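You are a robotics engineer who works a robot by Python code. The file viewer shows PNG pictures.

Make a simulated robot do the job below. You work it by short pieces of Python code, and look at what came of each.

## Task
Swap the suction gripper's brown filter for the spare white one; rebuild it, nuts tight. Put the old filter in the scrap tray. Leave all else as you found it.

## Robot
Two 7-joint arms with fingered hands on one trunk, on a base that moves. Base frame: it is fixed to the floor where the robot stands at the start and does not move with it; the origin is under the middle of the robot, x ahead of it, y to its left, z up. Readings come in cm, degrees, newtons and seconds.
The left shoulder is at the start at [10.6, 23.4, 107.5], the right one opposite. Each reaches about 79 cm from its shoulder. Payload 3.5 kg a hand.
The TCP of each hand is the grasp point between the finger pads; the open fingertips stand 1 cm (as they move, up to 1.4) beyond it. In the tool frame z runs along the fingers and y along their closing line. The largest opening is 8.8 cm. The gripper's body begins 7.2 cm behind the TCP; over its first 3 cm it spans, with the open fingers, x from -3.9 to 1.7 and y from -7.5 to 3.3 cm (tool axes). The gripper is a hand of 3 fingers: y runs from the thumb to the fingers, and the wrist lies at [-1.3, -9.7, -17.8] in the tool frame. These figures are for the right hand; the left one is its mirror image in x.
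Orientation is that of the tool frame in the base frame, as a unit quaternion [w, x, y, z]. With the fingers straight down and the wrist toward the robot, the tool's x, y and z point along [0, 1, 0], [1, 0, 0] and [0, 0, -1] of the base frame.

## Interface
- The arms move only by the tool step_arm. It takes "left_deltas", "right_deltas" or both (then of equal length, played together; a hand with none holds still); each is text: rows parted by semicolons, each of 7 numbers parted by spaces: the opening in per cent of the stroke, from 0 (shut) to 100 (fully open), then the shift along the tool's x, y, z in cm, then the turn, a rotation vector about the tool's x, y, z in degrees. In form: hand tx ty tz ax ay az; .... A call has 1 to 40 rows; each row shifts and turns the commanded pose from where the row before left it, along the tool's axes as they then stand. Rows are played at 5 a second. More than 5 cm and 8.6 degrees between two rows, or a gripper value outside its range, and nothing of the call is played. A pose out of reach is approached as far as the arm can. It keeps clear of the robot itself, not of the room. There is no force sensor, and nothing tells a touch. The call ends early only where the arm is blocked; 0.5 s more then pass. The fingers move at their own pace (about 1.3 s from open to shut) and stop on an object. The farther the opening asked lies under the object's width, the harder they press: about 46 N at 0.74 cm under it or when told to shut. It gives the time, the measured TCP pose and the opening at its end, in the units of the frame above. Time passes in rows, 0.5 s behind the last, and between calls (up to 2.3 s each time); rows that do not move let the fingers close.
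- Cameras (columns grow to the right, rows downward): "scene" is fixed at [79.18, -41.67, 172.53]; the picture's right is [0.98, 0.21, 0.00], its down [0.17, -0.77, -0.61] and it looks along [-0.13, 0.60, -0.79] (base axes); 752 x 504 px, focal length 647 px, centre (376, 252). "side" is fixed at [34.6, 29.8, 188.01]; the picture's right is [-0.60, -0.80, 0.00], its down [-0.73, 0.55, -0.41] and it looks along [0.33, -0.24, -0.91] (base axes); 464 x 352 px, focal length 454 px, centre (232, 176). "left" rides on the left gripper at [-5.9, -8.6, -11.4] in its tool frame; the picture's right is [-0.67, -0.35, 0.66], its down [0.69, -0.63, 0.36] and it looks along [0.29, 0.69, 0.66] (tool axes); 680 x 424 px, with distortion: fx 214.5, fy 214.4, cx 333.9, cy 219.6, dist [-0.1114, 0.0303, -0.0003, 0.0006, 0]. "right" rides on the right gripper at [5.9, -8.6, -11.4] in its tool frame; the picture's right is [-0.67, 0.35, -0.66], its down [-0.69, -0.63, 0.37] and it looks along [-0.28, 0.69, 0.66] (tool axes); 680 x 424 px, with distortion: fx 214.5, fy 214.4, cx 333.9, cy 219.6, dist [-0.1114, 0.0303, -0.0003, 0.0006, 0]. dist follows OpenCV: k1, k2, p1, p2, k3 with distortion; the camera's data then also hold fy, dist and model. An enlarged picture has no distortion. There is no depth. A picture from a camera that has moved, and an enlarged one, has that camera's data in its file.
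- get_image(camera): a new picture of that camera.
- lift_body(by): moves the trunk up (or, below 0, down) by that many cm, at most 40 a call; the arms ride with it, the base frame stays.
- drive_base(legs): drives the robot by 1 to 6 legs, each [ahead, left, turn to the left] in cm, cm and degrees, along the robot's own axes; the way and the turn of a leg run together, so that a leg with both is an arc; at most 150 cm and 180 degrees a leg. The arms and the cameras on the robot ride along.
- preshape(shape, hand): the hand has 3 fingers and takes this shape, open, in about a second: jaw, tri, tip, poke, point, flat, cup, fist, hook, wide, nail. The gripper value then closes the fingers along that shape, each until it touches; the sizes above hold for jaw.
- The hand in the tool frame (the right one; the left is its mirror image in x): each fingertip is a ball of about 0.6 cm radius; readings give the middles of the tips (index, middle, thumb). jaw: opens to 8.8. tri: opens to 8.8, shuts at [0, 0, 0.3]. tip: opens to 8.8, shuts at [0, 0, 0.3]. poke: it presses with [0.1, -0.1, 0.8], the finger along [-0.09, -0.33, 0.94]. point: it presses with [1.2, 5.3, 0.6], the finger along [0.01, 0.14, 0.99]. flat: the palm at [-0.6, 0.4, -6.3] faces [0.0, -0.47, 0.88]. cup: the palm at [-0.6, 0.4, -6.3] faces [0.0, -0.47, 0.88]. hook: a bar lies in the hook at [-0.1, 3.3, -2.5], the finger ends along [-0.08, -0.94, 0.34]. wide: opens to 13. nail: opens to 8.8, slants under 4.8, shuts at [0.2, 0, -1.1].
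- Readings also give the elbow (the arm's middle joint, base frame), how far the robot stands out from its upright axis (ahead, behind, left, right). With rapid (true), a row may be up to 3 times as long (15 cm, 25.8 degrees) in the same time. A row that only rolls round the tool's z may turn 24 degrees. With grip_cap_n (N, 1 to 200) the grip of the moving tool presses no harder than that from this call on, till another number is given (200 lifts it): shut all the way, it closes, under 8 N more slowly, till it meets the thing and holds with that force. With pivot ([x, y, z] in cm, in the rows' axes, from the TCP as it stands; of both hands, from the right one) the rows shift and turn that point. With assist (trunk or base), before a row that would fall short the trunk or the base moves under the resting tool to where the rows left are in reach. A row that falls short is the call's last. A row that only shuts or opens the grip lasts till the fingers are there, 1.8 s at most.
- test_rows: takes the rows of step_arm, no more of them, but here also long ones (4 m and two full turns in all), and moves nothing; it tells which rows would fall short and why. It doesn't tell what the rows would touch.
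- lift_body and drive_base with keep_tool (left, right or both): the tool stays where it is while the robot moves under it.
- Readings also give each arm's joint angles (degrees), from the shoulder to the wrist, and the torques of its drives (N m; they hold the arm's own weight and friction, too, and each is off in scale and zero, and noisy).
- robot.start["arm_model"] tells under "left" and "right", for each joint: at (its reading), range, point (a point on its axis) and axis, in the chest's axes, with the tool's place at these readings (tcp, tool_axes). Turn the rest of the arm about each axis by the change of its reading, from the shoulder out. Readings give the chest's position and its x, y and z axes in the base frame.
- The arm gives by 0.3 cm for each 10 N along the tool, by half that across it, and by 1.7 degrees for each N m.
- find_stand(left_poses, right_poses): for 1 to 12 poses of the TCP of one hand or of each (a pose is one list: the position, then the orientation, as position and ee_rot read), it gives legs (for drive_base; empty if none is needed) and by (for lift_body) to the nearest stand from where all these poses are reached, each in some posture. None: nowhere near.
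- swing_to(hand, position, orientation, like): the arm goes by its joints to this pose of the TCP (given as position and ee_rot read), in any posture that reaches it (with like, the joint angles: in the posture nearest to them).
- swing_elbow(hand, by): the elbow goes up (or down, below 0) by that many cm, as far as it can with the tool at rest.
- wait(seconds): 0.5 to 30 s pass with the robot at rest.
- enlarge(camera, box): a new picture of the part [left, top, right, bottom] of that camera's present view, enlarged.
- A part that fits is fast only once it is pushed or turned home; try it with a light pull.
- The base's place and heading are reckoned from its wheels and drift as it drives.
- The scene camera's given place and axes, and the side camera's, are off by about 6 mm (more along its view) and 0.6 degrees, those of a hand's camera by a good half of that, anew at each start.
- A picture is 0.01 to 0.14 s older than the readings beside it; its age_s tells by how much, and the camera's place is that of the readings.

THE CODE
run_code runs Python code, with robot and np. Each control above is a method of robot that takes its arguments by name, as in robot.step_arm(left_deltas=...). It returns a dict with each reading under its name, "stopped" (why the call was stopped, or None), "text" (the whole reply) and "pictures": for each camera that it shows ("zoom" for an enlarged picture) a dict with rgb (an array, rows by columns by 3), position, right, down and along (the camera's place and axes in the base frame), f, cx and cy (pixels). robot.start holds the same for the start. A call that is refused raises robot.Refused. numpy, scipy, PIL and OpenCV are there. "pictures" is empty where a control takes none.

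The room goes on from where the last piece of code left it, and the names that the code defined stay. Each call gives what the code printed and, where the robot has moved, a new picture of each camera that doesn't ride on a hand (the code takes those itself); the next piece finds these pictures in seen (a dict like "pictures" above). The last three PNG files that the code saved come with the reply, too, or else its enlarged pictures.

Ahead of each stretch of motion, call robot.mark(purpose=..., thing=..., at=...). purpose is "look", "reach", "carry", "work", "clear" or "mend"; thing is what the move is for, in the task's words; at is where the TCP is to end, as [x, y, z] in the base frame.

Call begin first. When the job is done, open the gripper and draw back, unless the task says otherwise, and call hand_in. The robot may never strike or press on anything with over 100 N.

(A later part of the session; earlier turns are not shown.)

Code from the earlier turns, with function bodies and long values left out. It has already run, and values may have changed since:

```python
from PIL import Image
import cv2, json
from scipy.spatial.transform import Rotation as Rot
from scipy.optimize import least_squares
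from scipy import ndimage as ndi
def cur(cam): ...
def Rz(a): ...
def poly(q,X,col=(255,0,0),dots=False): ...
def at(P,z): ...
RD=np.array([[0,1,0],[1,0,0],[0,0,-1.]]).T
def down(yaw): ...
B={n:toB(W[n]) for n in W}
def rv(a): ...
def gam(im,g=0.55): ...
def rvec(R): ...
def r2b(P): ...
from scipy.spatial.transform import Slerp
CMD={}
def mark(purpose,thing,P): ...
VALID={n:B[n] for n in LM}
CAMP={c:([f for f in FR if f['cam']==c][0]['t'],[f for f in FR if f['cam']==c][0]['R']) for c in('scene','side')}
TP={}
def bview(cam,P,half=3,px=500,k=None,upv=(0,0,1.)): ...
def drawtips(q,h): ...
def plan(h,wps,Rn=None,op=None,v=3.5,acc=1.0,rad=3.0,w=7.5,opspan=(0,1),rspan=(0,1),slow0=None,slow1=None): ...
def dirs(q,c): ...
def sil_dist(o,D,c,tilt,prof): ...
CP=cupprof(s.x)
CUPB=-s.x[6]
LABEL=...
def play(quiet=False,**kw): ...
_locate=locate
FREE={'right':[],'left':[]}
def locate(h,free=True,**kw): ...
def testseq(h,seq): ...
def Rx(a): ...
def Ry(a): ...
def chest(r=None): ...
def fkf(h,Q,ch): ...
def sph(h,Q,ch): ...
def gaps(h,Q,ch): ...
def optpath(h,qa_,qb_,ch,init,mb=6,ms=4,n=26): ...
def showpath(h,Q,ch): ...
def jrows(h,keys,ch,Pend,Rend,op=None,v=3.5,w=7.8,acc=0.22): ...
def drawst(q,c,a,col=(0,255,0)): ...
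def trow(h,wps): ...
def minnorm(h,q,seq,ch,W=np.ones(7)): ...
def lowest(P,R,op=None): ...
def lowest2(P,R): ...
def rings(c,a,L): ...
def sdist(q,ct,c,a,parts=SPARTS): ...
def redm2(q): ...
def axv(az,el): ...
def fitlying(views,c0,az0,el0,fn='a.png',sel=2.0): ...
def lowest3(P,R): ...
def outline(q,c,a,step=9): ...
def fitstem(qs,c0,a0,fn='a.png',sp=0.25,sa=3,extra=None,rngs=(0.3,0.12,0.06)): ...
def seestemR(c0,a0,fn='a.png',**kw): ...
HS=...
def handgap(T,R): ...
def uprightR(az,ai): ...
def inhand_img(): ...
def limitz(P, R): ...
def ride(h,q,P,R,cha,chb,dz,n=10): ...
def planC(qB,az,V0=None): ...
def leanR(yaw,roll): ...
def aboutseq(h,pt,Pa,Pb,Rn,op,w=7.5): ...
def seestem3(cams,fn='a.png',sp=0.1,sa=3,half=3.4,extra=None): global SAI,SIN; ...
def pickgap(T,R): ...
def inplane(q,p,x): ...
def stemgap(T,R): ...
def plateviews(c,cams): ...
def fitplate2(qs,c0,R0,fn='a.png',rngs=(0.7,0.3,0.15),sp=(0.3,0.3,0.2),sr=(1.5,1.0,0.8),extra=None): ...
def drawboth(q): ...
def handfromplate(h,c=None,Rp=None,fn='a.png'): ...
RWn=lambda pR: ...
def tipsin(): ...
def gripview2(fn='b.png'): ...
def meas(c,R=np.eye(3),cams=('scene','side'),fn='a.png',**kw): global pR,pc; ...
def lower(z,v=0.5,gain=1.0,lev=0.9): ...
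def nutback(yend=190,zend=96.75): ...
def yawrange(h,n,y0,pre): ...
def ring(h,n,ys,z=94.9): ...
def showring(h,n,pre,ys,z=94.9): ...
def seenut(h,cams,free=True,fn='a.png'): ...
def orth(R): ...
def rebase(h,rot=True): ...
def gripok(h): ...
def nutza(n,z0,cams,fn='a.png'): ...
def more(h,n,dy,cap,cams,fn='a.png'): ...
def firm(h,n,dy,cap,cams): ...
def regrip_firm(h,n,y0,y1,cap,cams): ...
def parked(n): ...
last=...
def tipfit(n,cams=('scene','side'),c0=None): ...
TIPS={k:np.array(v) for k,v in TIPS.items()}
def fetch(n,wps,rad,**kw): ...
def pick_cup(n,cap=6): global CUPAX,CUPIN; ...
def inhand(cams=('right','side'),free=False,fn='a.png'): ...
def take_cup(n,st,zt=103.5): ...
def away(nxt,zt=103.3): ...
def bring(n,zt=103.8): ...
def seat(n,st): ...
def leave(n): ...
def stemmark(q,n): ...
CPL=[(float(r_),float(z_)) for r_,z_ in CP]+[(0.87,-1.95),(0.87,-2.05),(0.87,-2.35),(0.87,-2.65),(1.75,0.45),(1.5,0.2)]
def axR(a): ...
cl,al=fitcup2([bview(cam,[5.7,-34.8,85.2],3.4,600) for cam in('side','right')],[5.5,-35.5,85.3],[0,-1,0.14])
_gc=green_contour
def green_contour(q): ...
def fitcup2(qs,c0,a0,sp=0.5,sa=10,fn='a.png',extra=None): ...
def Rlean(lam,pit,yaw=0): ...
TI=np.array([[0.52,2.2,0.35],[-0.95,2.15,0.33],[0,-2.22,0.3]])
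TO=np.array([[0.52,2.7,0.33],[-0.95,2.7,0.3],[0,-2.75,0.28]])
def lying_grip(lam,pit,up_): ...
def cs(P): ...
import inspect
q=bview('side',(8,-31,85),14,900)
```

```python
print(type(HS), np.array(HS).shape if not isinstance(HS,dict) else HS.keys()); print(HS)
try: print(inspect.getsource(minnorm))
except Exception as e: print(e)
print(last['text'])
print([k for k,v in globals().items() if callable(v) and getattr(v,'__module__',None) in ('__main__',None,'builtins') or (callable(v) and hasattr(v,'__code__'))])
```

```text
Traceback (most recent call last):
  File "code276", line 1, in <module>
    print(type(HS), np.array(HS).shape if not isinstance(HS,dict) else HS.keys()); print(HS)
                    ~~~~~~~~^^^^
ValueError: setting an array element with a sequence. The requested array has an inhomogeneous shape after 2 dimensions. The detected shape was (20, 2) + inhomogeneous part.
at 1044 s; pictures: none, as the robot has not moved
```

```python
def bxd(p,lo,hi): 
    d=np.maximum(np.array(lo)-p,p-np.array(hi)); return np.linalg.norm(np.maximum(d,0))+min(d.max(),0)
OBS={'holder':([-8.49,-38.48,83],[3.51,-20.48,85.425]),'block':([-7.5,-13.5,83],[7.5,13.5,90.92]),'cups':([-6,-11,90],[6,11,101.2])}
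def clr(T,R,op=2.2):
    out={k:99 for k in ['mat']+list(OBS)}
    S=[(np.array(c,float),r) for c,r in HS[1:5]+HS[6:9]+HS[10:19]]+[(np.array([0.52,op,0.33]),0.6),(np.array([-0.95,op,0.33]),0.6),(np.array([0,-op,0.3]),0.6)]
    for c,r in S:
        p=T+R@c; out['mat']=min(out['mat'],p[2]-r-83.42)
        for k,(lo,hi) in OBS.items(): out[k]=min(out[k],bxd(p,lo,hi)-r)
    return {k:round(float(v),2) for k,v in out.items()}
T,R=lying_grip(28,19,0.28); print(T,clr(T,R),clr(T,R,2.7))
t0=CMD['right'][0]
def upR(Rg,a_w,yaw):
    at_=Rg.T@a_w; R1=Rlean(-53,0,yaw); a1=R1@at_; w=np.cross(a1,[0,0,1.]); return rv(w/np.linalg.norm(w)*np.arccos(a1[2]))@R1
def slerp(R0,R1,f): return Slerp([0,1],Rot.from_matrix([R0,R1]))(f).as_matrix()
pre=[(60,at(t0,103.3),down(0)),(47,np.array([6,-27,99.]),slerp(down(0),R,0.33)),(47,T+[0,0,5],slerp(down(0),R,0.8)),(47,T+[0,0,2.5],R),(47,T,R),(0,T+[3,0,1],R)]
for yaw in(0,20,40,60):
  for S in([16,-33,85.4],[16,-26,85.4],[23,-30,85.4],[20,-26,85.4]):
    S=np.array(S); R2=upR(R,al,yaw)
    seq=pre+[(0,T+[3,0,1]+(S+[0,0,2.5]-T-[3,0,1])*f+[0,0,1.0*np.sin(np.pi*f)],slerp(R,R2,f)) for f in np.linspace(0.1,1,10)]+[(0,S,R2)]
    print(yaw,S,clr(S,R2),'turn %.0f'%np.degrees(np.linalg.norm(rvec(R.T@R2))),testseq('right',seq)[:150])
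```

```text
[  5.748 -33.576  85.726] {'mat': 0.29, 'holder': 0.17, 'block': 18.9, 'cups': 20.72} {'mat': 0.13, 'holder': 0.33, 'block': 18.92, 'cups': 20.72}
0 [ 16.  -33.   85.4] {'mat': 0.66, 'holder': 2.47, 'block': 3.78, 'cups': 3.44} turn 83 every row is in reach
0 [ 16.  -26.   85.4] {'mat': 0.66, 'holder': 5.83, 'block': -1.75, 'cups': -3.34} turn 83 every row is in reach
0 [ 23.  -30.   85.4] {'mat': 0.66, 'holder': 9.29, 'block': 4.57, 'cups': 4.56} turn 83 every row is in reach
0 [ 20.  -26.   85.4] {'mat': 0.66, 'holder': 8.37, 'block': 1.74, 'cups': 0.09} turn 83 every row is in reach
20 [ 16.  -33.   85.4] {'mat': 0.66, 'holder': 0.37, 'block': 6.79, 'cups': 7.33} turn 89 every row is in reach
20 [ 16.  -26.   85.4] {'mat': 0.66, 'holder': 1.65, 'block': 1.91, 'cups': 0.33} turn 89 every row is in reach
20 [ 23.  -30.   85.4] {'mat': 0.66, 'holder': 5.54, 'block': 4.71, 'cups': 5.07} turn 89 every row is in reach
20 [ 20.  -26.   85.4] {'mat': 0.66, 'holder': 3.57, 'block': 1.92, 'cups': 0.39} turn 89 every row is in reach
40 [ 16.  -33.   85.4] {'mat': 0.66, 'holder': 0.35, 'block': 11.29, 'cups': 12.43} turn 98 right hand would fall short: row 14, 15, 16, 17 (row 14: joint 5 at its end (1 is at the shoulder); short by 0.2 cm and 3.0 degrees; another posture o
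40 [ 16.  -26.   85.4] {'mat': 0.66, 'holder': 0.35, 'block': 5.26, 'cups': 5.43} turn 98 right hand would fall short: row 14, 15, 16, 17 (row 14: joint 5 at its end (1 is at the shoulder); short by 0.4 cm and 4.0 degrees; another posture o
40 [ 23.  -30.   85.4] {'mat': 0.66, 'holder': 3.57, 'block': 8.59, 'cups': 9.49} turn 98 right hand would fall short: row 15, 16, 17 (row 15: joint 5 at its end (1 is at the shoulder); short by 0.4 cm and 3.0 degrees; another posture of th
40 [ 20.  -26.   85.4] {'mat': 0.66, 'holder': 1.15, 'block': 5.26, 'cups': 5.43} turn 98 right hand would fall short: row 15, 16, 17 (row 15: joint 5 at its end (1 is at the shoulder); short by 0.8 cm and 6.0 degrees; another posture of th
60 [ 16.  -33.   85.4] {'mat': 0.66, 'holder': 0.35, 'block': 13.42, 'cups': 16.32} turn 109 right hand would fall short: row 15, 16, 17 (row 15: joint 5, 7 at its end (1 is at the shoulder); short by 0.3 cm and 5.0 degrees; another posture of
60 [ 16.  -26.   85.4] {'mat': 0.66, 'holder': 0.35, 'block': 6.91, 'cups': 9.77} turn 109 right hand would fall short: row 15, 16, 17 (row 15: joint 5, 7 at its end (1 is at the shoulder); short by 1.2 cm and 12.0 degrees; another posture o
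60 [ 23.  -30.   85.4] {'mat': 0.66, 'holder': 3.2, 'block': 13.67, 'cups': 15.1} turn 109 right hand would fall short: row 8, 16, 17 (row 8: joint 7 at its end (1 is at the shoulder); short by 1.2 cm and 8.0 degrees; another posture of the 
60 [ 20.  -26.   85.4] {'mat': 0.66, 'holder': 0.9, 'block': 8.8, 'cups': 11.09} turn 109 right hand would fall short: row 15, 16, 17 (row 15: joint 5, 7 at its end (1 is at the shoulder); short by 0.7 cm and 6.0 degrees; another posture of
at 1044 s; pictures: scene, side
```

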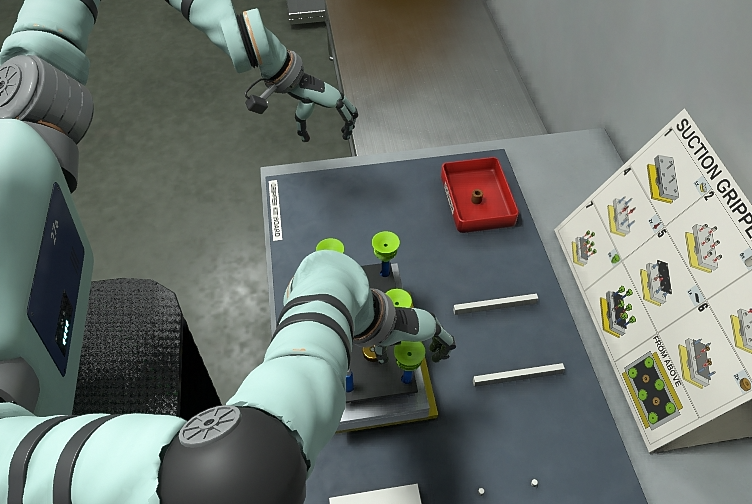

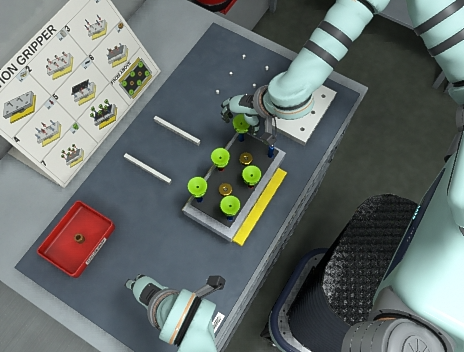

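```python
TG,RG=lying_grip(28,19,0.28); t0=CMD['right'][0].copy()
seq=plan('right',[at(t0,103.4),np.array([5.0,-17,103.2]),TG+[0,0,9],TG+[0,0,2.8]],RG,op=49,v=3.4,acc=0.7,rad=[1.6,5,4],slow0=(1.5,1.0),rspan=(0.22,0.97),opspan=(0.3,0.8))
print(len(seq),testseq('right',seq))
for o,P,R in seq: print(P.round(1),clr(P,R,2.9))
```

```text
15 every row is in reach
[  4.1  -8.8 100.6] {'mat': 16.3, 'holder': 18.1, 'block': 8.8, 'cups': -1.46}
[  4.1  -8.8 101.6] {'mat': 17.29, 'holder': 18.9, 'block': 9.79, 'cups': -0.46}
[  4.2  -9.1 103. ] {'mat': 18.6, 'holder': 19.8, 'block': 11.1, 'cups': 0.85}
[  4.4 -11.1 103.3] {'mat': 18.99, 'holder': 19.26, 'block': 11.49, 'cups': 1.24}
[  4.7 -13.9 103.2] {'mat': 18.89, 'holder': 18.13, 'block': 11.39, 'cups': 2.69}
[  4.9 -17.1 102.6] {'mat': 18.23, 'holder': 16.7, 'block': 11.18, 'cups': 5.38}
[  5.1 -20.2 101.5] {'mat': 16.91, 'holder': 15.34, 'block': 11.32, 'cups': 8.38}
[  5.3 -23.3 100. ] {'mat': 15.18, 'holder': 13.92, 'block': 12.0, 'cups': 11.35}
[  5.4 -26.2  98.5] {'mat': 13.4, 'holder': 12.26, 'block': 13.46, 'cups': 14.28}
[  5.6 -29.2  96.9] {'mat': 11.63, 'holder': 10.65, 'block': 15.51, 'cups': 17.11}
[  5.7 -32.   95.1] {'mat': 9.58, 'holder': 8.84, 'block': 17.66, 'cups': 19.83}
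[  5.7 -33.3  92.6] {'mat': 7.01, 'holder': 6.74, 'block': 18.72, 'cups': 20.96}
[  5.7 -33.6  90.5] {'mat': 4.87, 'holder': 5.19, 'block': 18.93, 'cups': 20.99}
[  5.7 -33.6  89.1] {'mat': 3.47, 'holder': 3.8, 'block': 18.93, 'cups': 20.84}
[  5.7 -33.6  88.5] {'mat': 2.86, 'holder': 3.19, 'block': 18.93, 'cups': 20.78}
at 1044 s; pictures: scene, side
```

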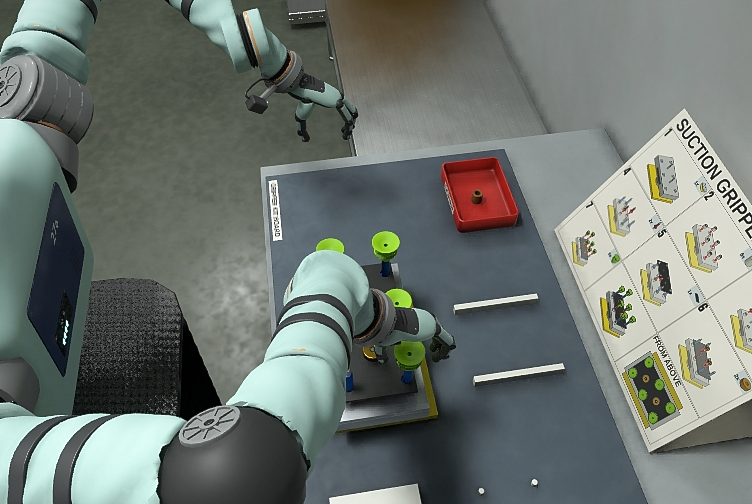

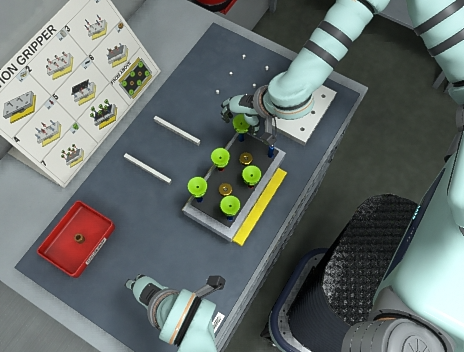

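```python
mark('mend',LABEL['cNR'],TG); play(right=seq)
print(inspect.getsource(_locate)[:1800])
for i in range(6): VALID['p%d'%i]=B['peg%d'%i].copy() if False else None
for i in range(6): VALID.pop('p%d'%i)
FREE['right']=[]; locate('right'); print(last['right_joint angles'],last['right_fingertips'])
Image.fromarray(cur('right')['rgb']).save('b.png')
```

```text
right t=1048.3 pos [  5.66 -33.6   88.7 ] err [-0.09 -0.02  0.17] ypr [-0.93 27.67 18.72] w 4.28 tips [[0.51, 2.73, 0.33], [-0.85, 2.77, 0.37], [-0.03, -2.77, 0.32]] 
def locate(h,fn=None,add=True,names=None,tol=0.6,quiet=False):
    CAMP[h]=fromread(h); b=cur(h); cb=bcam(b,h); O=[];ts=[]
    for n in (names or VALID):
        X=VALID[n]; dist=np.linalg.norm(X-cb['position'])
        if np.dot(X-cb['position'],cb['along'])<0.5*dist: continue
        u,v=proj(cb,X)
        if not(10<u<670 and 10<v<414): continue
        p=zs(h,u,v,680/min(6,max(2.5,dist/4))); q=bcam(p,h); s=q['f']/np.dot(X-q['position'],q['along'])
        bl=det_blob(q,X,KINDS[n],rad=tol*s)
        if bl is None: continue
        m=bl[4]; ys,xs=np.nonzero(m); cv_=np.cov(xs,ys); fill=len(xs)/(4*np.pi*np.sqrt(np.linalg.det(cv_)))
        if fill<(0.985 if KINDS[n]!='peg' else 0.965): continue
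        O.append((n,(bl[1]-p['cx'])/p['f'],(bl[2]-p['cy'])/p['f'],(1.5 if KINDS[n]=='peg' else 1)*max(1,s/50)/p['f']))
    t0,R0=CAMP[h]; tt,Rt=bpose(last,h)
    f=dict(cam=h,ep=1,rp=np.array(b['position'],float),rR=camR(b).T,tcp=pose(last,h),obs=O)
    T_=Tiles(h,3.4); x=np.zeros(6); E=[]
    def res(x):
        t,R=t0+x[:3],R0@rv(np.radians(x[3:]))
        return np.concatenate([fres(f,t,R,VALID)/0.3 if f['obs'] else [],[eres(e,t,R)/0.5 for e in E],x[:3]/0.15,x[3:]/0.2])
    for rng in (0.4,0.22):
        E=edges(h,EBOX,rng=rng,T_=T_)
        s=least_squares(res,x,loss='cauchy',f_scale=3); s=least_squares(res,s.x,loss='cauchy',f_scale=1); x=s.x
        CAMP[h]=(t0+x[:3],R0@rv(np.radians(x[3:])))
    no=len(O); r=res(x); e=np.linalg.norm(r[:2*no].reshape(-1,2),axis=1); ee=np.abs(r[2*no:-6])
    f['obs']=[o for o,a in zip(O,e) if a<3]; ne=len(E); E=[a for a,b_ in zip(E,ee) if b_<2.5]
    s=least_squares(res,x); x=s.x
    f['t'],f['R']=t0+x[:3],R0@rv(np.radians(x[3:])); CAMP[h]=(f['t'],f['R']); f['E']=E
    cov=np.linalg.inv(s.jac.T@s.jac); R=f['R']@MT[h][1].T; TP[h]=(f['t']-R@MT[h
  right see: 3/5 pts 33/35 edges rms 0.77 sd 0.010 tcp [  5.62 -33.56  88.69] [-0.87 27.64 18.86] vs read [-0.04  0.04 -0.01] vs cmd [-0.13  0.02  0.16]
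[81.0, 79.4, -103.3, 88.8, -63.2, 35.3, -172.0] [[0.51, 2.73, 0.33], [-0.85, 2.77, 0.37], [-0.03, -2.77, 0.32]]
at 1048 s; pictures: scene, side, b.png
```

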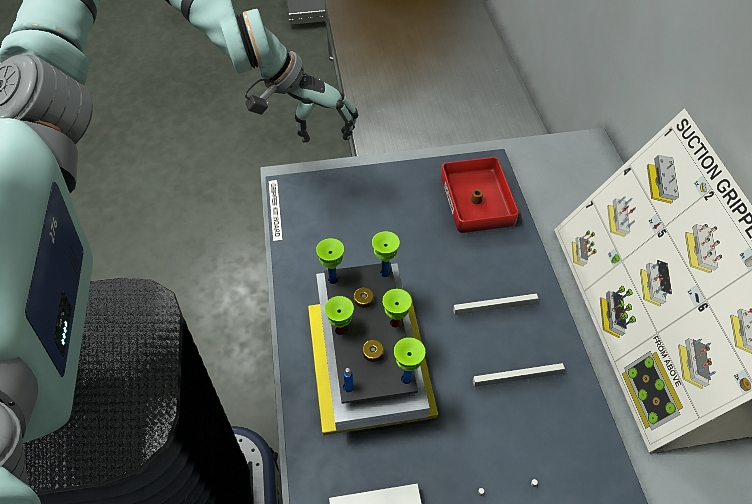

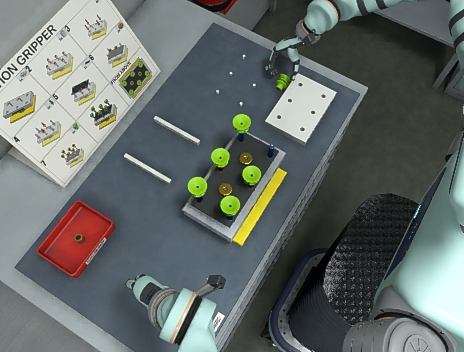

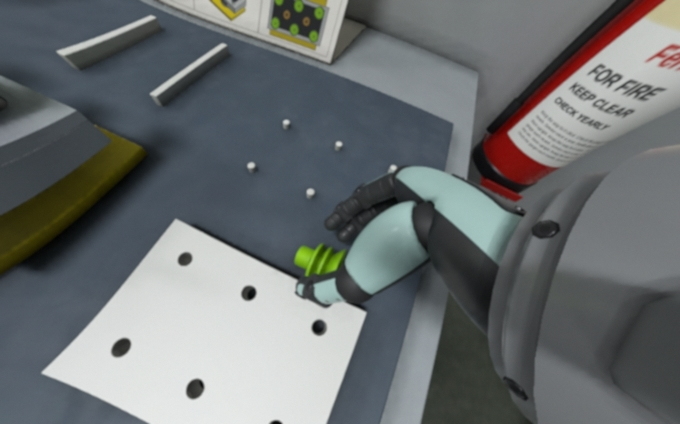

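```python
cl,al=fitcup2([bview(cam,cl+[0,1,0],3.4,600) for cam in('side','right')],cl,al,0.2,5,fn='a.png',extra=lambda q:drawtips(q,'right'))
rebase('right'); TG,RG=lying_grip(28,19,0.28); print(TG.round(2),CMD['right'][0].round(2))
def cupd(p,c,a):
    d=p-c; z=d@a; r=np.linalg.norm(d-z*a); pr=np.array([(0,0.7),(1.984,0.7),(1.984,0.62),(1.68,-0.2),(1.68,-1.42),(0.87,-1.9),(0.87,-2.82),(0,-2.82)]); best=9
    for s0,s1 in zip(pr[:-1],pr[1:]):
        t=np.clip(np.dot([r,z]-s0,s1-s0)/np.dot(s1-s0,s1-s0),0,1); best=min(best,np.linalg.norm([r,z]-(s0+t*(s1-s0))))
    return best,z
Tp=np.array(last['right_fingertips'])
for dz in(2,1.5,1,0.5,0):
    print(dz,[(np.round(cupd(TG+[0,0,dz]+RG@t,cl,al)[0]-0.6,2),np.round(cupd(TG+[0,0,dz]+RG@t,cl,al)[1],2),(TG+[0,0,dz]+RG@t).round(2)) for t in Tp])
print(testseq('right',plan('right',[TG],RG,v=1.0,acc=0.5)+[(0,TG+[3,0,1],RG)]))
```

```text
cup [  5.51 -34.34  85.35] axis [-0.016 -0.989  0.146] az -91.0 el 8.4 foot [  5.55 -31.55  84.94] sd [0.01 0.01 0.01 0.25 0.27] [176, 117]
[  5.74 -33.52  85.79] [  5.62 -33.56  88.69]
2 [(np.float64(0.98), np.float64(-1.2), array([  8.32, -32.96,  86.86])), (np.float64(0.38), np.float64(-0.12), array([  8.12, -34.14,  86.21])), (np.float64(1.71), np.float64(-0.49), array([  3.03, -33.36,  88.41]))]
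1.5 [(np.float64(0.75), np.float64(-1.27), array([  8.32, -32.96,  86.36])), (np.float64(0.29), np.float64(-0.19), array([  8.12, -34.14,  85.71])), (np.float64(1.38), np.float64(-0.56), array([  3.03, -33.36,  87.91]))]
1 [(np.float64(0.59), np.float64(-1.34), array([  8.32, -32.96,  85.86])), (np.float64(0.29), np.float64(-0.27), array([  8.12, -34.14,  85.21])), (np.float64(1.04), np.float64(-0.63), array([  3.03, -33.36,  87.41]))]
0.5 [(np.float64(0.51), np.float64(-1.42), array([  8.32, -32.96,  85.36])), (np.float64(0.38), np.float64(-0.34), array([  8.12, -34.14,  84.71])), (np.float64(0.73), np.float64(-0.71), array([  3.03, -33.36,  86.91]))]
0 [(np.float64(0.52), np.float64(-1.49), array([  8.32, -32.96,  84.86])), (np.float64(0.54), np.float64(-0.41), array([  8.12, -34.14,  84.21])), (np.float64(0.49), np.float64(-0.78), array([  3.03, -33.36,  86.41]))]
every row is in reach
at 1048 s; pictures: scene, side, a.png
```

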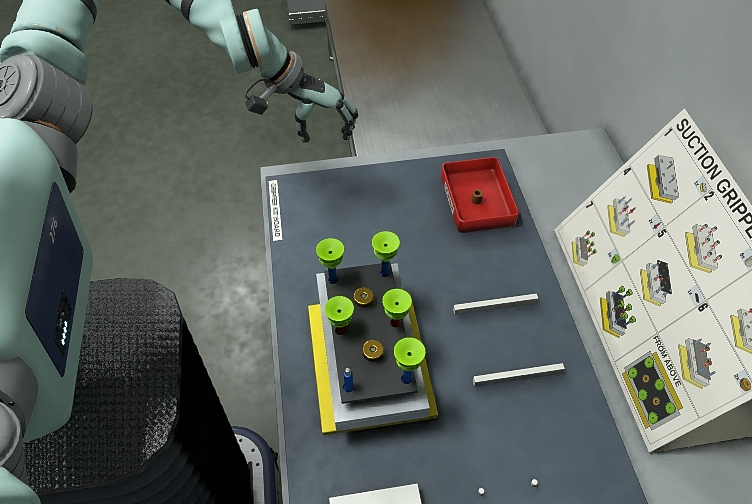

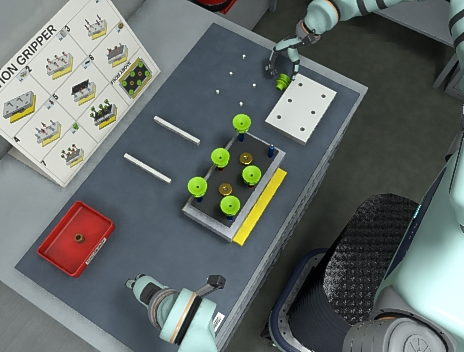

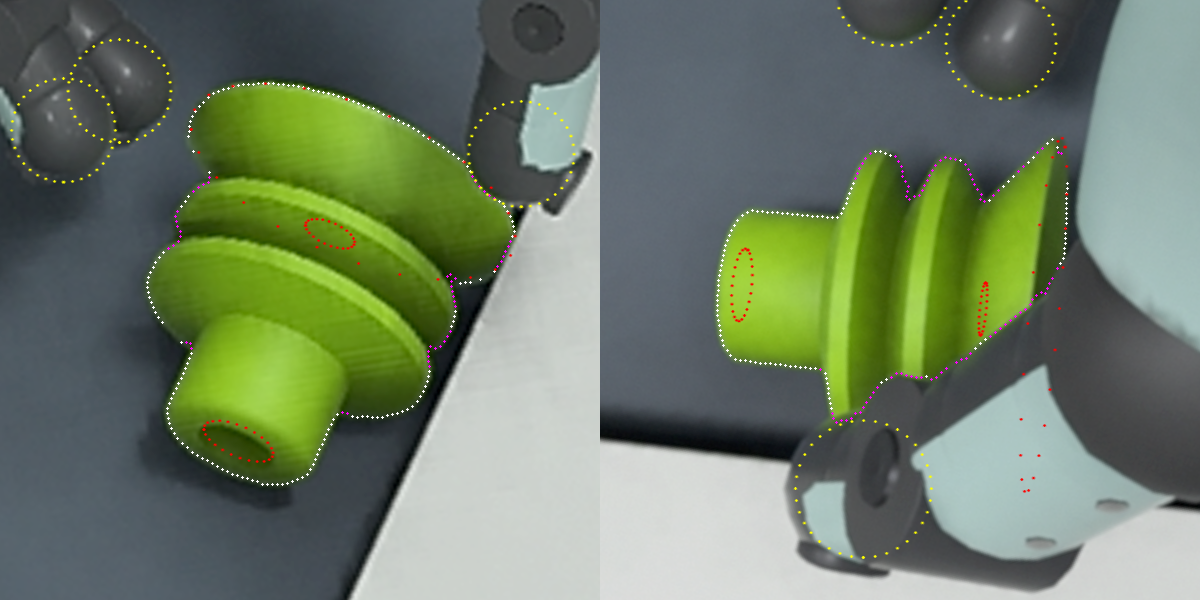

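```python
TG,RG=lying_grip(28,19,0.22); TG=TG+0.07*al
seq=plan('right',[TG+[0.08,0,1.2],TG],RG,v=0.9,acc=0.45,rad=0.6)
play(right=seq+[(0,TG,RG)]*3,grip_cap_n=5); locate('right',free=False)
c1,a1=fitcup2([bview(cam,cl+[0,1,0],3.4,600) for cam in('side','right')],cl,al,0.25,8,fn='a.png',extra=lambda q:drawtips(q,'right'))
t,R=TP['right']; print('in hand',(R.T@(c1-t)).round(2),(R.T@a1).round(3))
for tp in last['right_fingertips']: p=t+R@np.array(tp); print(p.round(2),np.round(cupd(p,c1,a1),2))
```

```text
right t=1051.0 pos [  5.93 -33.55  85.63] err [ 0.21  0.05 -0.12] ypr [-0.93 27.67 18.72] w 2.97 tips [[0.43, 1.97, 0.35], [-0.84, 1.99, 0.32], [0.0, -2.2, 0.3]] 
  right see: 2/4 pts 28/28 edges rms 0.74 sd 0.013 tcp [  5.87 -33.57  85.67] [-0.91 27.52 18.81] vs read [-0.06 -0.02  0.05] vs cmd [ 0.15  0.03 -0.07]
  cup [  5.67 -34.33  85.39] axis [ 0.036 -0.986  0.165] az -87.9 el 9.5 foot [  5.57 -31.55  84.93] sd [0.01 0.01 0.01 0.27 0.26] [166, 116]
in hand [-0.83 -0.09 -0.07] [-0.791 -0.005 -0.612]
[  7.71 -33.06  84.92] [ 0.42 -1.26]
[  7.52 -34.19  84.38] [ 0.41 -0.24]
[  3.71 -33.4   86.15] [ 0.45 -0.87]
at 1051 s; pictures: scene, side, a.png
```

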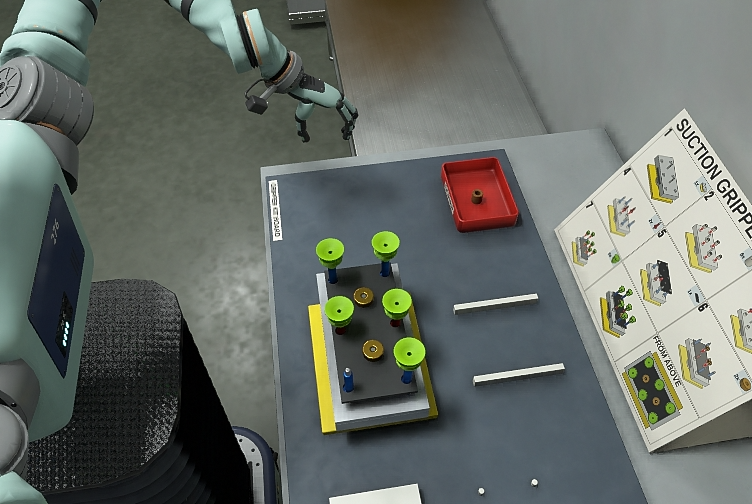

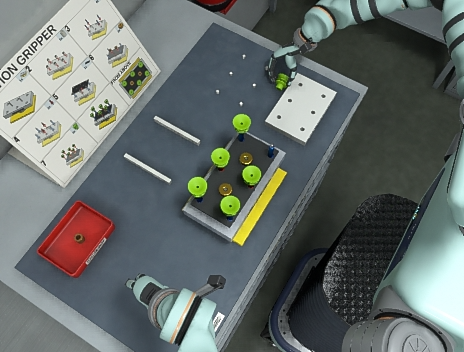

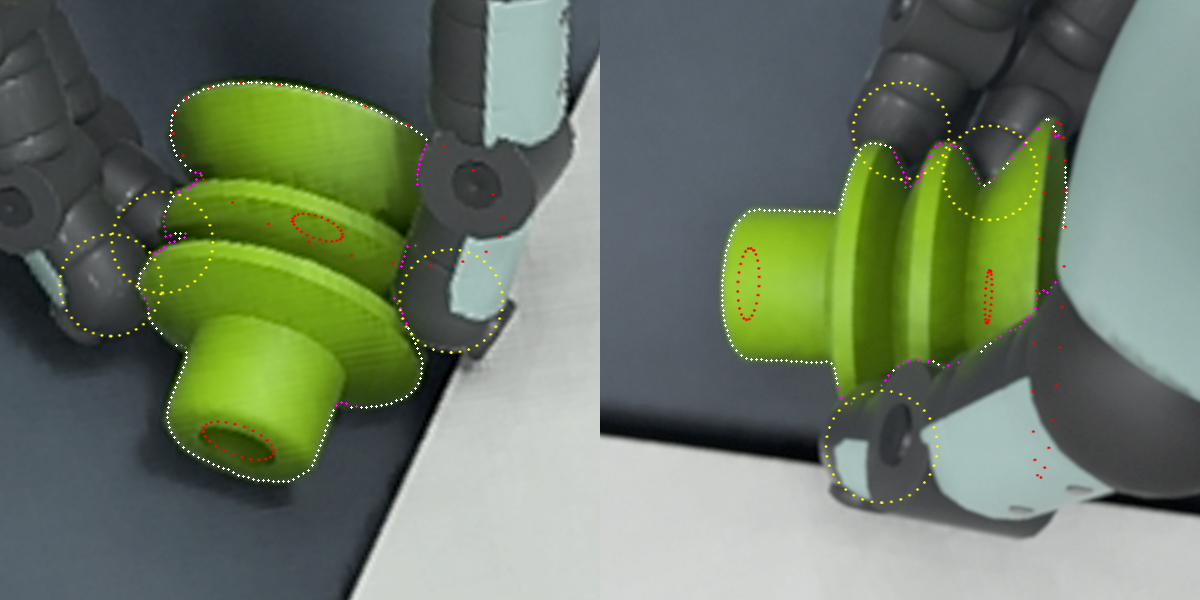

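```python
CI=R.T@(c1-t); AI=R.T@a1; FI=CI-CUPB*AI
def upR2(yaw):
    R1=Rlean(-53,0,yaw); a_=R1@AI; w=np.cross(a_,[0,0,1.]); return rv(w/np.linalg.norm(w)*np.arccos(a_[2]))@R1
R2=upR2(10); S=at(B['peg4'],83.92+0.6)-R2@FI; t0=CMD['right'][0].copy(); print(S,clr(S-[0,0,1],R2))
seq=plan('right',[t0+[0.9,0,1.3],t0+[4,0.8,2.6],S+[-3,-0.5,1.6],S],R2,v=1.5,acc=0.4,rad=[1,3,2.5],w=7.5,rspan=(0.06,0.96))
tst=testseq('right',seq); print(len(seq),tst)
for o,P,Rr in seq: print(P.round(1),clr(P,Rr),(P+Rr@FI).round(1))
```

```text
[ 19.501 -29.     86.646] {'mat': 1.0, 'holder': 4.06, 'block': 2.84, 'cups': 1.81}
22 every row is in reach
[  5.8 -33.6  85.9] {'mat': 0.47, 'holder': 0.36, 'block': 18.92, 'cups': 20.74} [  5.5 -31.6  85.2]
[  6.1 -33.6  86.3] {'mat': 0.83, 'holder': 0.77, 'block': 18.93, 'cups': 20.74} [  5.8 -31.6  85.5]
[  6.5 -33.6  86.8] {'mat': 1.34, 'holder': 1.39, 'block': 18.92, 'cups': 20.68} [  6.2 -31.5  86. ]
[  7.2 -33.5  87.2] {'mat': 1.85, 'holder': 2.11, 'block': 18.85, 'cups': 20.25} [  6.9 -31.5  86.5]
[  7.9 -33.3  87.6] {'mat': 2.24, 'holder': 2.78, 'block': 18.76, 'cups': 19.46} [  7.6 -31.3  86.7]
[  8.6 -33.1  87.9] {'mat': 2.61, 'holder': 3.46, 'block': 18.68, 'cups': 18.4} [  8.3 -31.2  86.8]
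[  9.4 -32.8  88.1] {'mat': 2.93, 'holder': 4.11, 'block': 17.86, 'cups': 17.09} [  9.  -31.   86.9]
[ 10.2 -32.5  88.2] {'mat': 3.2, 'holder': 4.75, 'block': 16.47, 'cups': 15.61} [  9.8 -30.9  86.8]
[ 10.9 -32.2  88.3] {'mat': 3.44, 'holder': 5.38, 'block': 14.88, 'cups': 14.06} [ 10.5 -30.7  86.7]
[ 11.7 -31.9  88.3] {'mat': 3.55, 'holder': 6.02, 'block': 13.16, 'cups': 12.52} [ 11.3 -30.6  86.6]
[ 12.4 -31.5  88.3] {'mat': 3.56, 'holder': 6.67, 'block': 11.38, 'cups': 11.06} [ 12.  -30.4  86.4]
[ 13.1 -31.1  88.3] {'mat': 3.56, 'holder': 7.33, 'block': 9.61, 'cups': 9.74} [ 12.8 -30.3  86.3]
[ 13.9 -30.8  88.3] {'mat': 3.57, 'holder': 8.02, 'block': 7.93, 'cups': 8.59} [ 13.6 -30.2  86.2]
[ 14.6 -30.4  88.3] {'mat': 3.56, 'holder': 7.99, 'block': 6.42, 'cups': 7.61} [ 14.4 -30.1  86.1]
[ 15.4 -30.1  88.2] {'mat': 3.5, 'holder': 6.77, 'block': 5.16, 'cups': 5.71} [ 15.2 -30.   86. ]
[ 16.1 -29.8  88. ] {'mat': 3.38, 'holder': 5.69, 'block': 4.21, 'cups': 4.16} [ 16.  -29.9  85.9]
[ 16.9 -29.6  87.8] {'mat': 3.18, 'holder': 4.85, 'block': 3.62, 'cups': 3.05} [ 16.8 -29.8  85.7]
[ 17.6 -29.4  87.6] {'mat': 2.92, 'holder': 4.32, 'block': 3.35, 'cups': 2.32} [ 17.6 -29.7  85.4]
[ 18.4 -29.2  87.2] {'mat': 2.6, 'holder': 4.15, 'block': 3.2, 'cups': 1.89} [ 18.4 -29.6  85.1]
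[ 19.  -29.1  86.9] {'mat': 2.29, 'holder': 4.29, 'block': 3.16, 'cups': 1.78} [ 18.9 -29.6  84.8]
[ 19.3 -29.   86.7] {'mat': 2.09, 'holder': 4.47, 'block': 3.17, 'cups': 1.79} [ 19.3 -29.5  84.6]
[ 19.5 -29.   86.6] {'mat': 2.0, 'holder': 4.56, 'block': 3.18, 'cups': 1.81} [ 19.5 -29.5  84.5]
at 1051 s; pictures: scene, side
```

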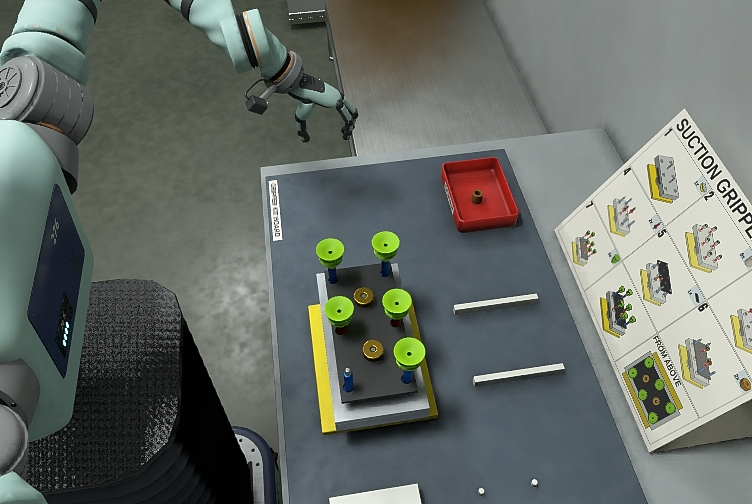

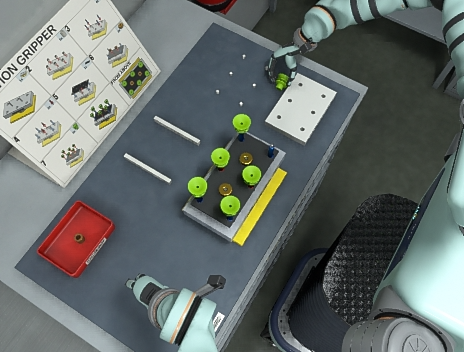

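```python
R2=upR2(20); S=at(B['peg4'],83.92+0.6)-R2@FI
seq=plan('right',[t0+[0.9,0,1.3],t0+[4,0.8,2.6],S+[-3,-0.5,1.6],S],R2,v=1.5,acc=0.4,rad=[1,3,2.5],w=8,rspan=(0.06,0.96))
print(len(seq),testseq('right',seq+[(0,S-[0,0,1],R2)]),clr(S,R2),clr(S-[0,0,1],R2), min(clr(P,Rr)['cups'] for o,P,Rr in seq))
print('elbow now',r2b(np.array(last['right_elbow'])),'wrist end',S+R2@[-1.3,-9.7,-17.8])
```

```text
22 every row is in reach {'mat': 2.0, 'holder': 3.02, 'block': 4.95, 'cups': 3.82} {'mat': 1.0, 'holder': 2.35, 'block': 4.2, 'cups': 3.82} 3.82
elbow now [-21.799 -48.874 119.224] wrist end [  5.818 -19.819  98.611]
at 1051 s; pictures: scene, side
```

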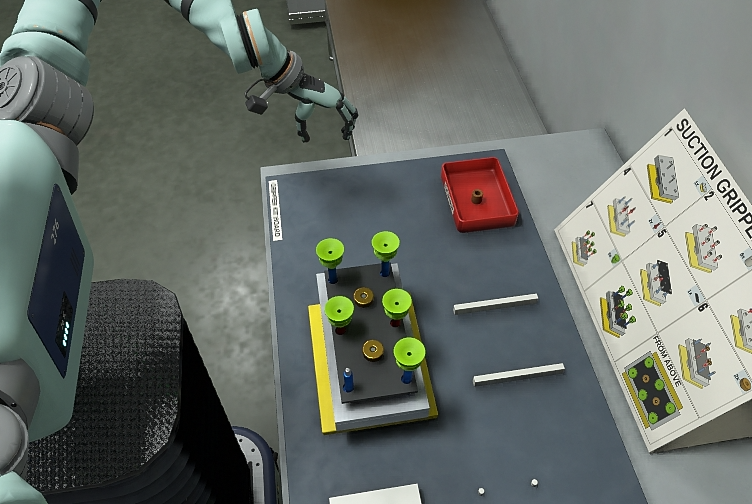

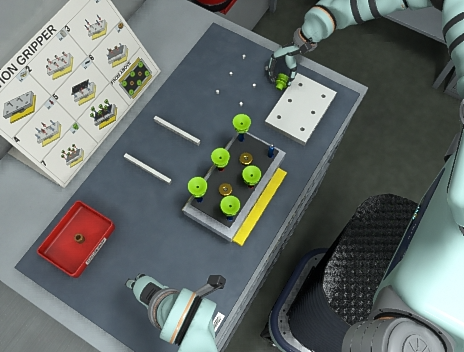

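```python
ch=chest(); Q=minnorm('right',last['right_joint angles'],seq,ch); T_,Rt_,pts=fkf('right',Q,ch)
print(Q[-1].round(0),pts[-1].round(1))
dmin=min(bxd(pts[i,3]*f+pts[i,5]*(1-f),*OBS['cups'])-5 for i in range(len(Q)) for f in np.linspace(0,1,11)); print('forearm gap',dmin)
assert dmin>3
mark('mend',LABEL['cNR'],S-[0,0,1]); play(right=seq)
FREE['right']=[]; locate('right'); t,R=TP['right']; print(last['right_joint angles'],r2b(np.array(last['right_elbow'])))
c2,a2=fitcup2([bview(cam,t+R@CI-[0,0,1.3],3.4,600) for cam in('side','right','scene')],t+R@CI,R@AI,0.25,8,fn='a.png',extra=lambda q:(drawtips(q,'right'),poly(q,B['peg4']+0.3*np.stack([np.cos(np.linspace(0,6.28,20)),np.sin(np.linspace(0,6.28,20)),np.zeros(20)],1),dots=True)))
print('in hand',(R.T@(c2-t)).round(2),(R.T@a2).round(3),'foot off peg',(c2-CUPB*a2-B['peg4']).round(2))
Image.fromarray(cur('right')['rgb']).save('b.png')
```

```text
[ 100.   34. -136.   77. -162.   62. -123.] [[-41.  -17.7 117.5]
 [-38.8 -23.7 119.5]
 [-30.1 -25.9 120.7]
 [ -9.1 -29.5 121.1]
 [ -2.6 -27.1 114.5]
 [  5.8 -19.8  98.6]
 [ 10.1 -21.9  95.9]]
forearm gap 3.811247931323237
right t=1056.3 pos [ 19.52 -29.14  86.64] err [ 0.1  -0.14 -0.01] ypr [ 19.85 -52.27   0.04] w 2.82 tips [[0.57, 1.85, 0.35], [-0.89, 1.91, 0.26], [-0.07, -2.09, 0.13]] 
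  right see: 0/0 pts 0/0 edges rms 0.00 sd 0.159 tcp [ 19.52 -29.14  86.64] [ 19.85 -52.27   0.04] vs read [ 0. -0.  0.] vs cmd [ 0.1  -0.14 -0.01]
[99.1, 34.3, -135.5, 77.5, -163.1, 63.2, -123.1] [ -9.175 -29.625 121.171]
  cup [ 19.73 -29.72  87.29] axis [ 0.052 -0.032  0.998] az -31.3 el 86.5 foot [ 19.59 -29.63  84.47] sd [0.01 0.01 0.01 0.25 0.28] [113, 75, 0]
in hand [-0.89  0.    0.09] [-0.819  0.038 -0.573] foot off peg [ 0.09 -0.17  0.55]
at 1057 s; pictures: scene, side, a.png, b.png
```

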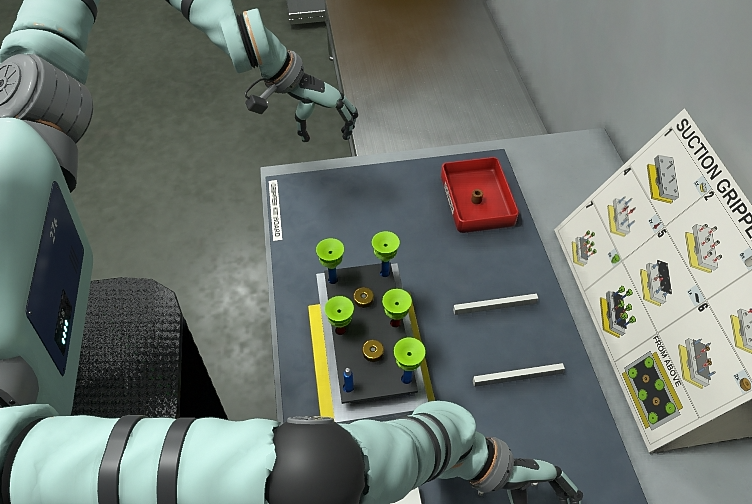

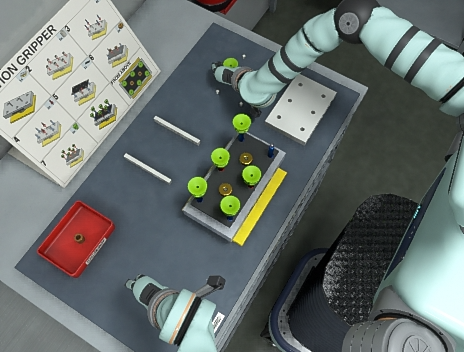

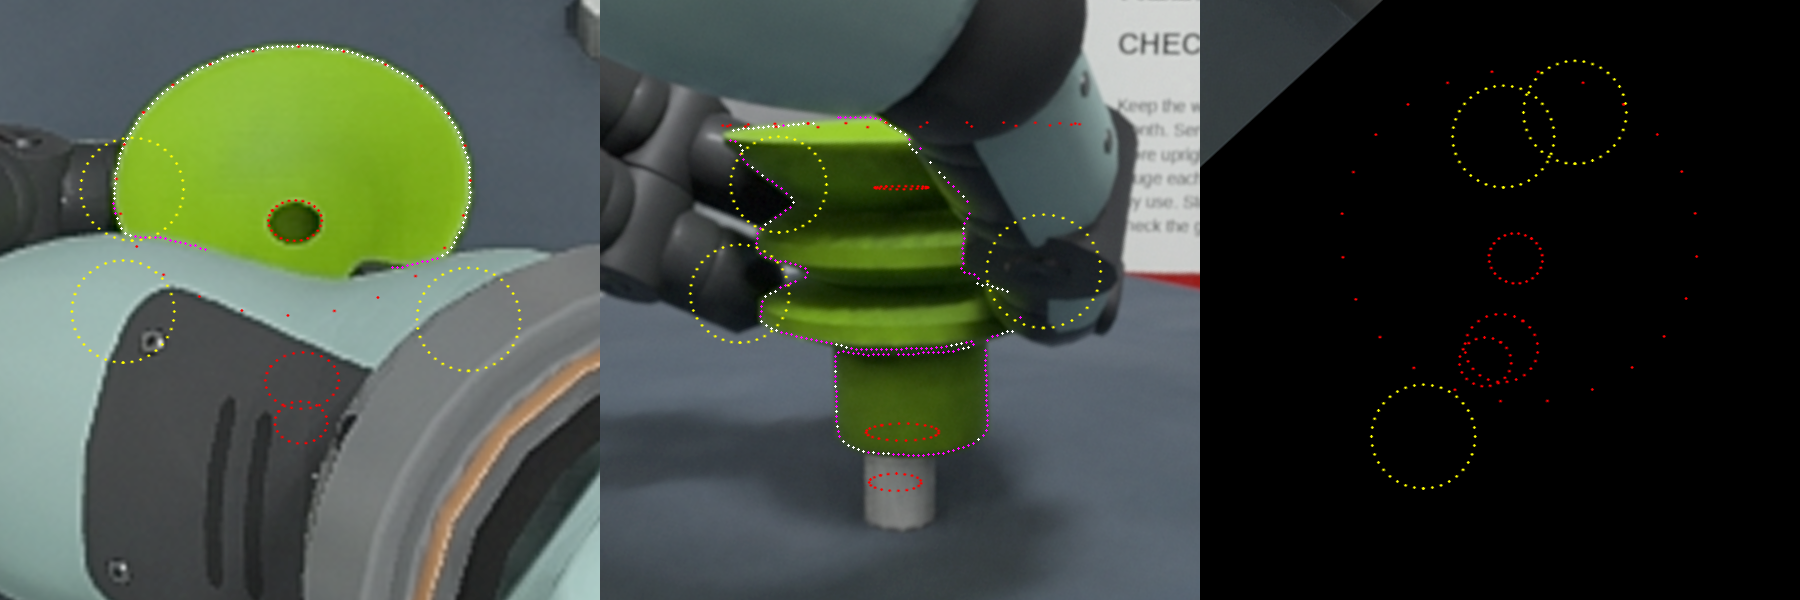

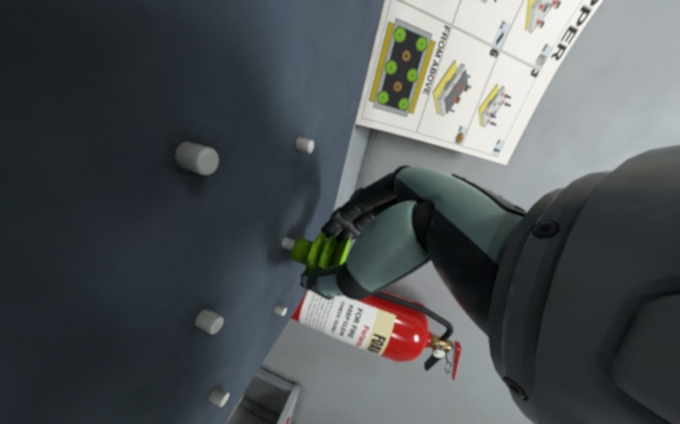

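```python
ims=[]
for i in range(6):
    q=bview('right',B['peg%d'%i],1.3,330); tt=np.linspace(0,6.28,25)
    for z in(83.42,84.42): poly(q,at(B['peg%d'%i],z)+0.4*np.stack([np.cos(tt),np.sin(tt),0*tt],1),dots=True)
    ims.append(q['rgb'])
Image.fromarray(np.vstack([np.hstack(ims[:3]),np.hstack(ims[3:])])).save('a.png'); print(CAMP['right'][0])
```

```text
[  7.269 -20.823  89.113]
at 1057 s; pictures: a.png
```

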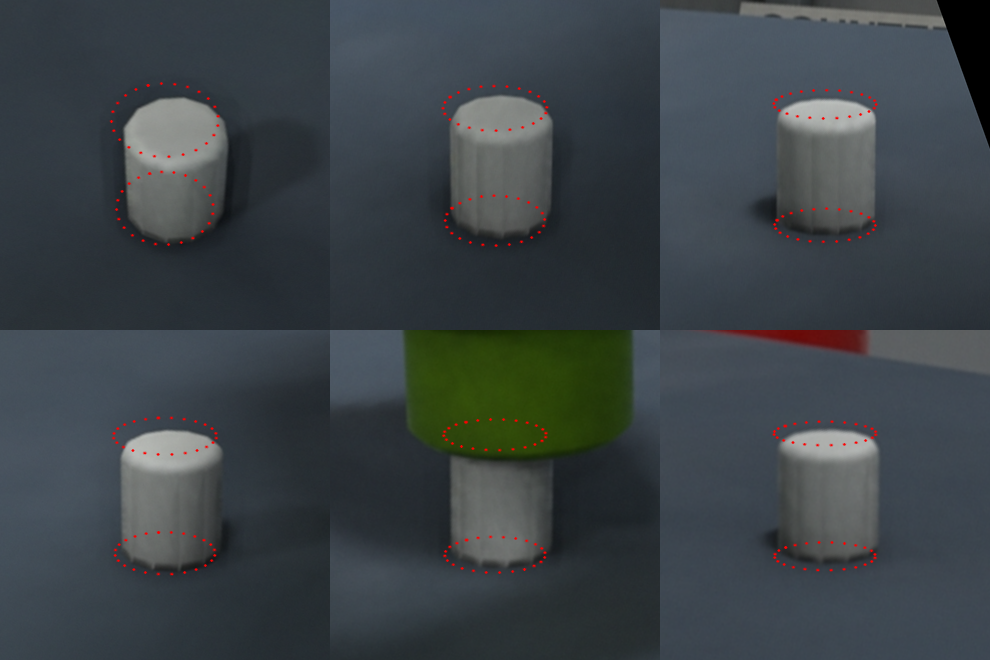

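```python
qr=bview('right',at(B['peg4'],86.2),2.9,1000); qs_=bview('side',c2+[0,0,0.3],2.6,1000)
def ringsdraw(q,c,a,prof,col=None):
    q=dict(q); q['rgb']=gam(np.array(q['rgb']),.7); Ro=rv(np.radians([*axR(a)[:2],0])); tt=np.linspace(0,2*np.pi,73)
    for r_,z_ in prof: poly(q,c+np.stack([r_*np.cos(tt),r_*np.sin(tt),z_+0*tt],1)@Ro.T,dots=True)
    return q['rgb']
Image.fromarray(np.hstack([gam(np.array(qr['rgb']),.65),np.array(qs_['rgb'])])).save('a.png')
```

```text
at 1057 s; pictures: a.png
```

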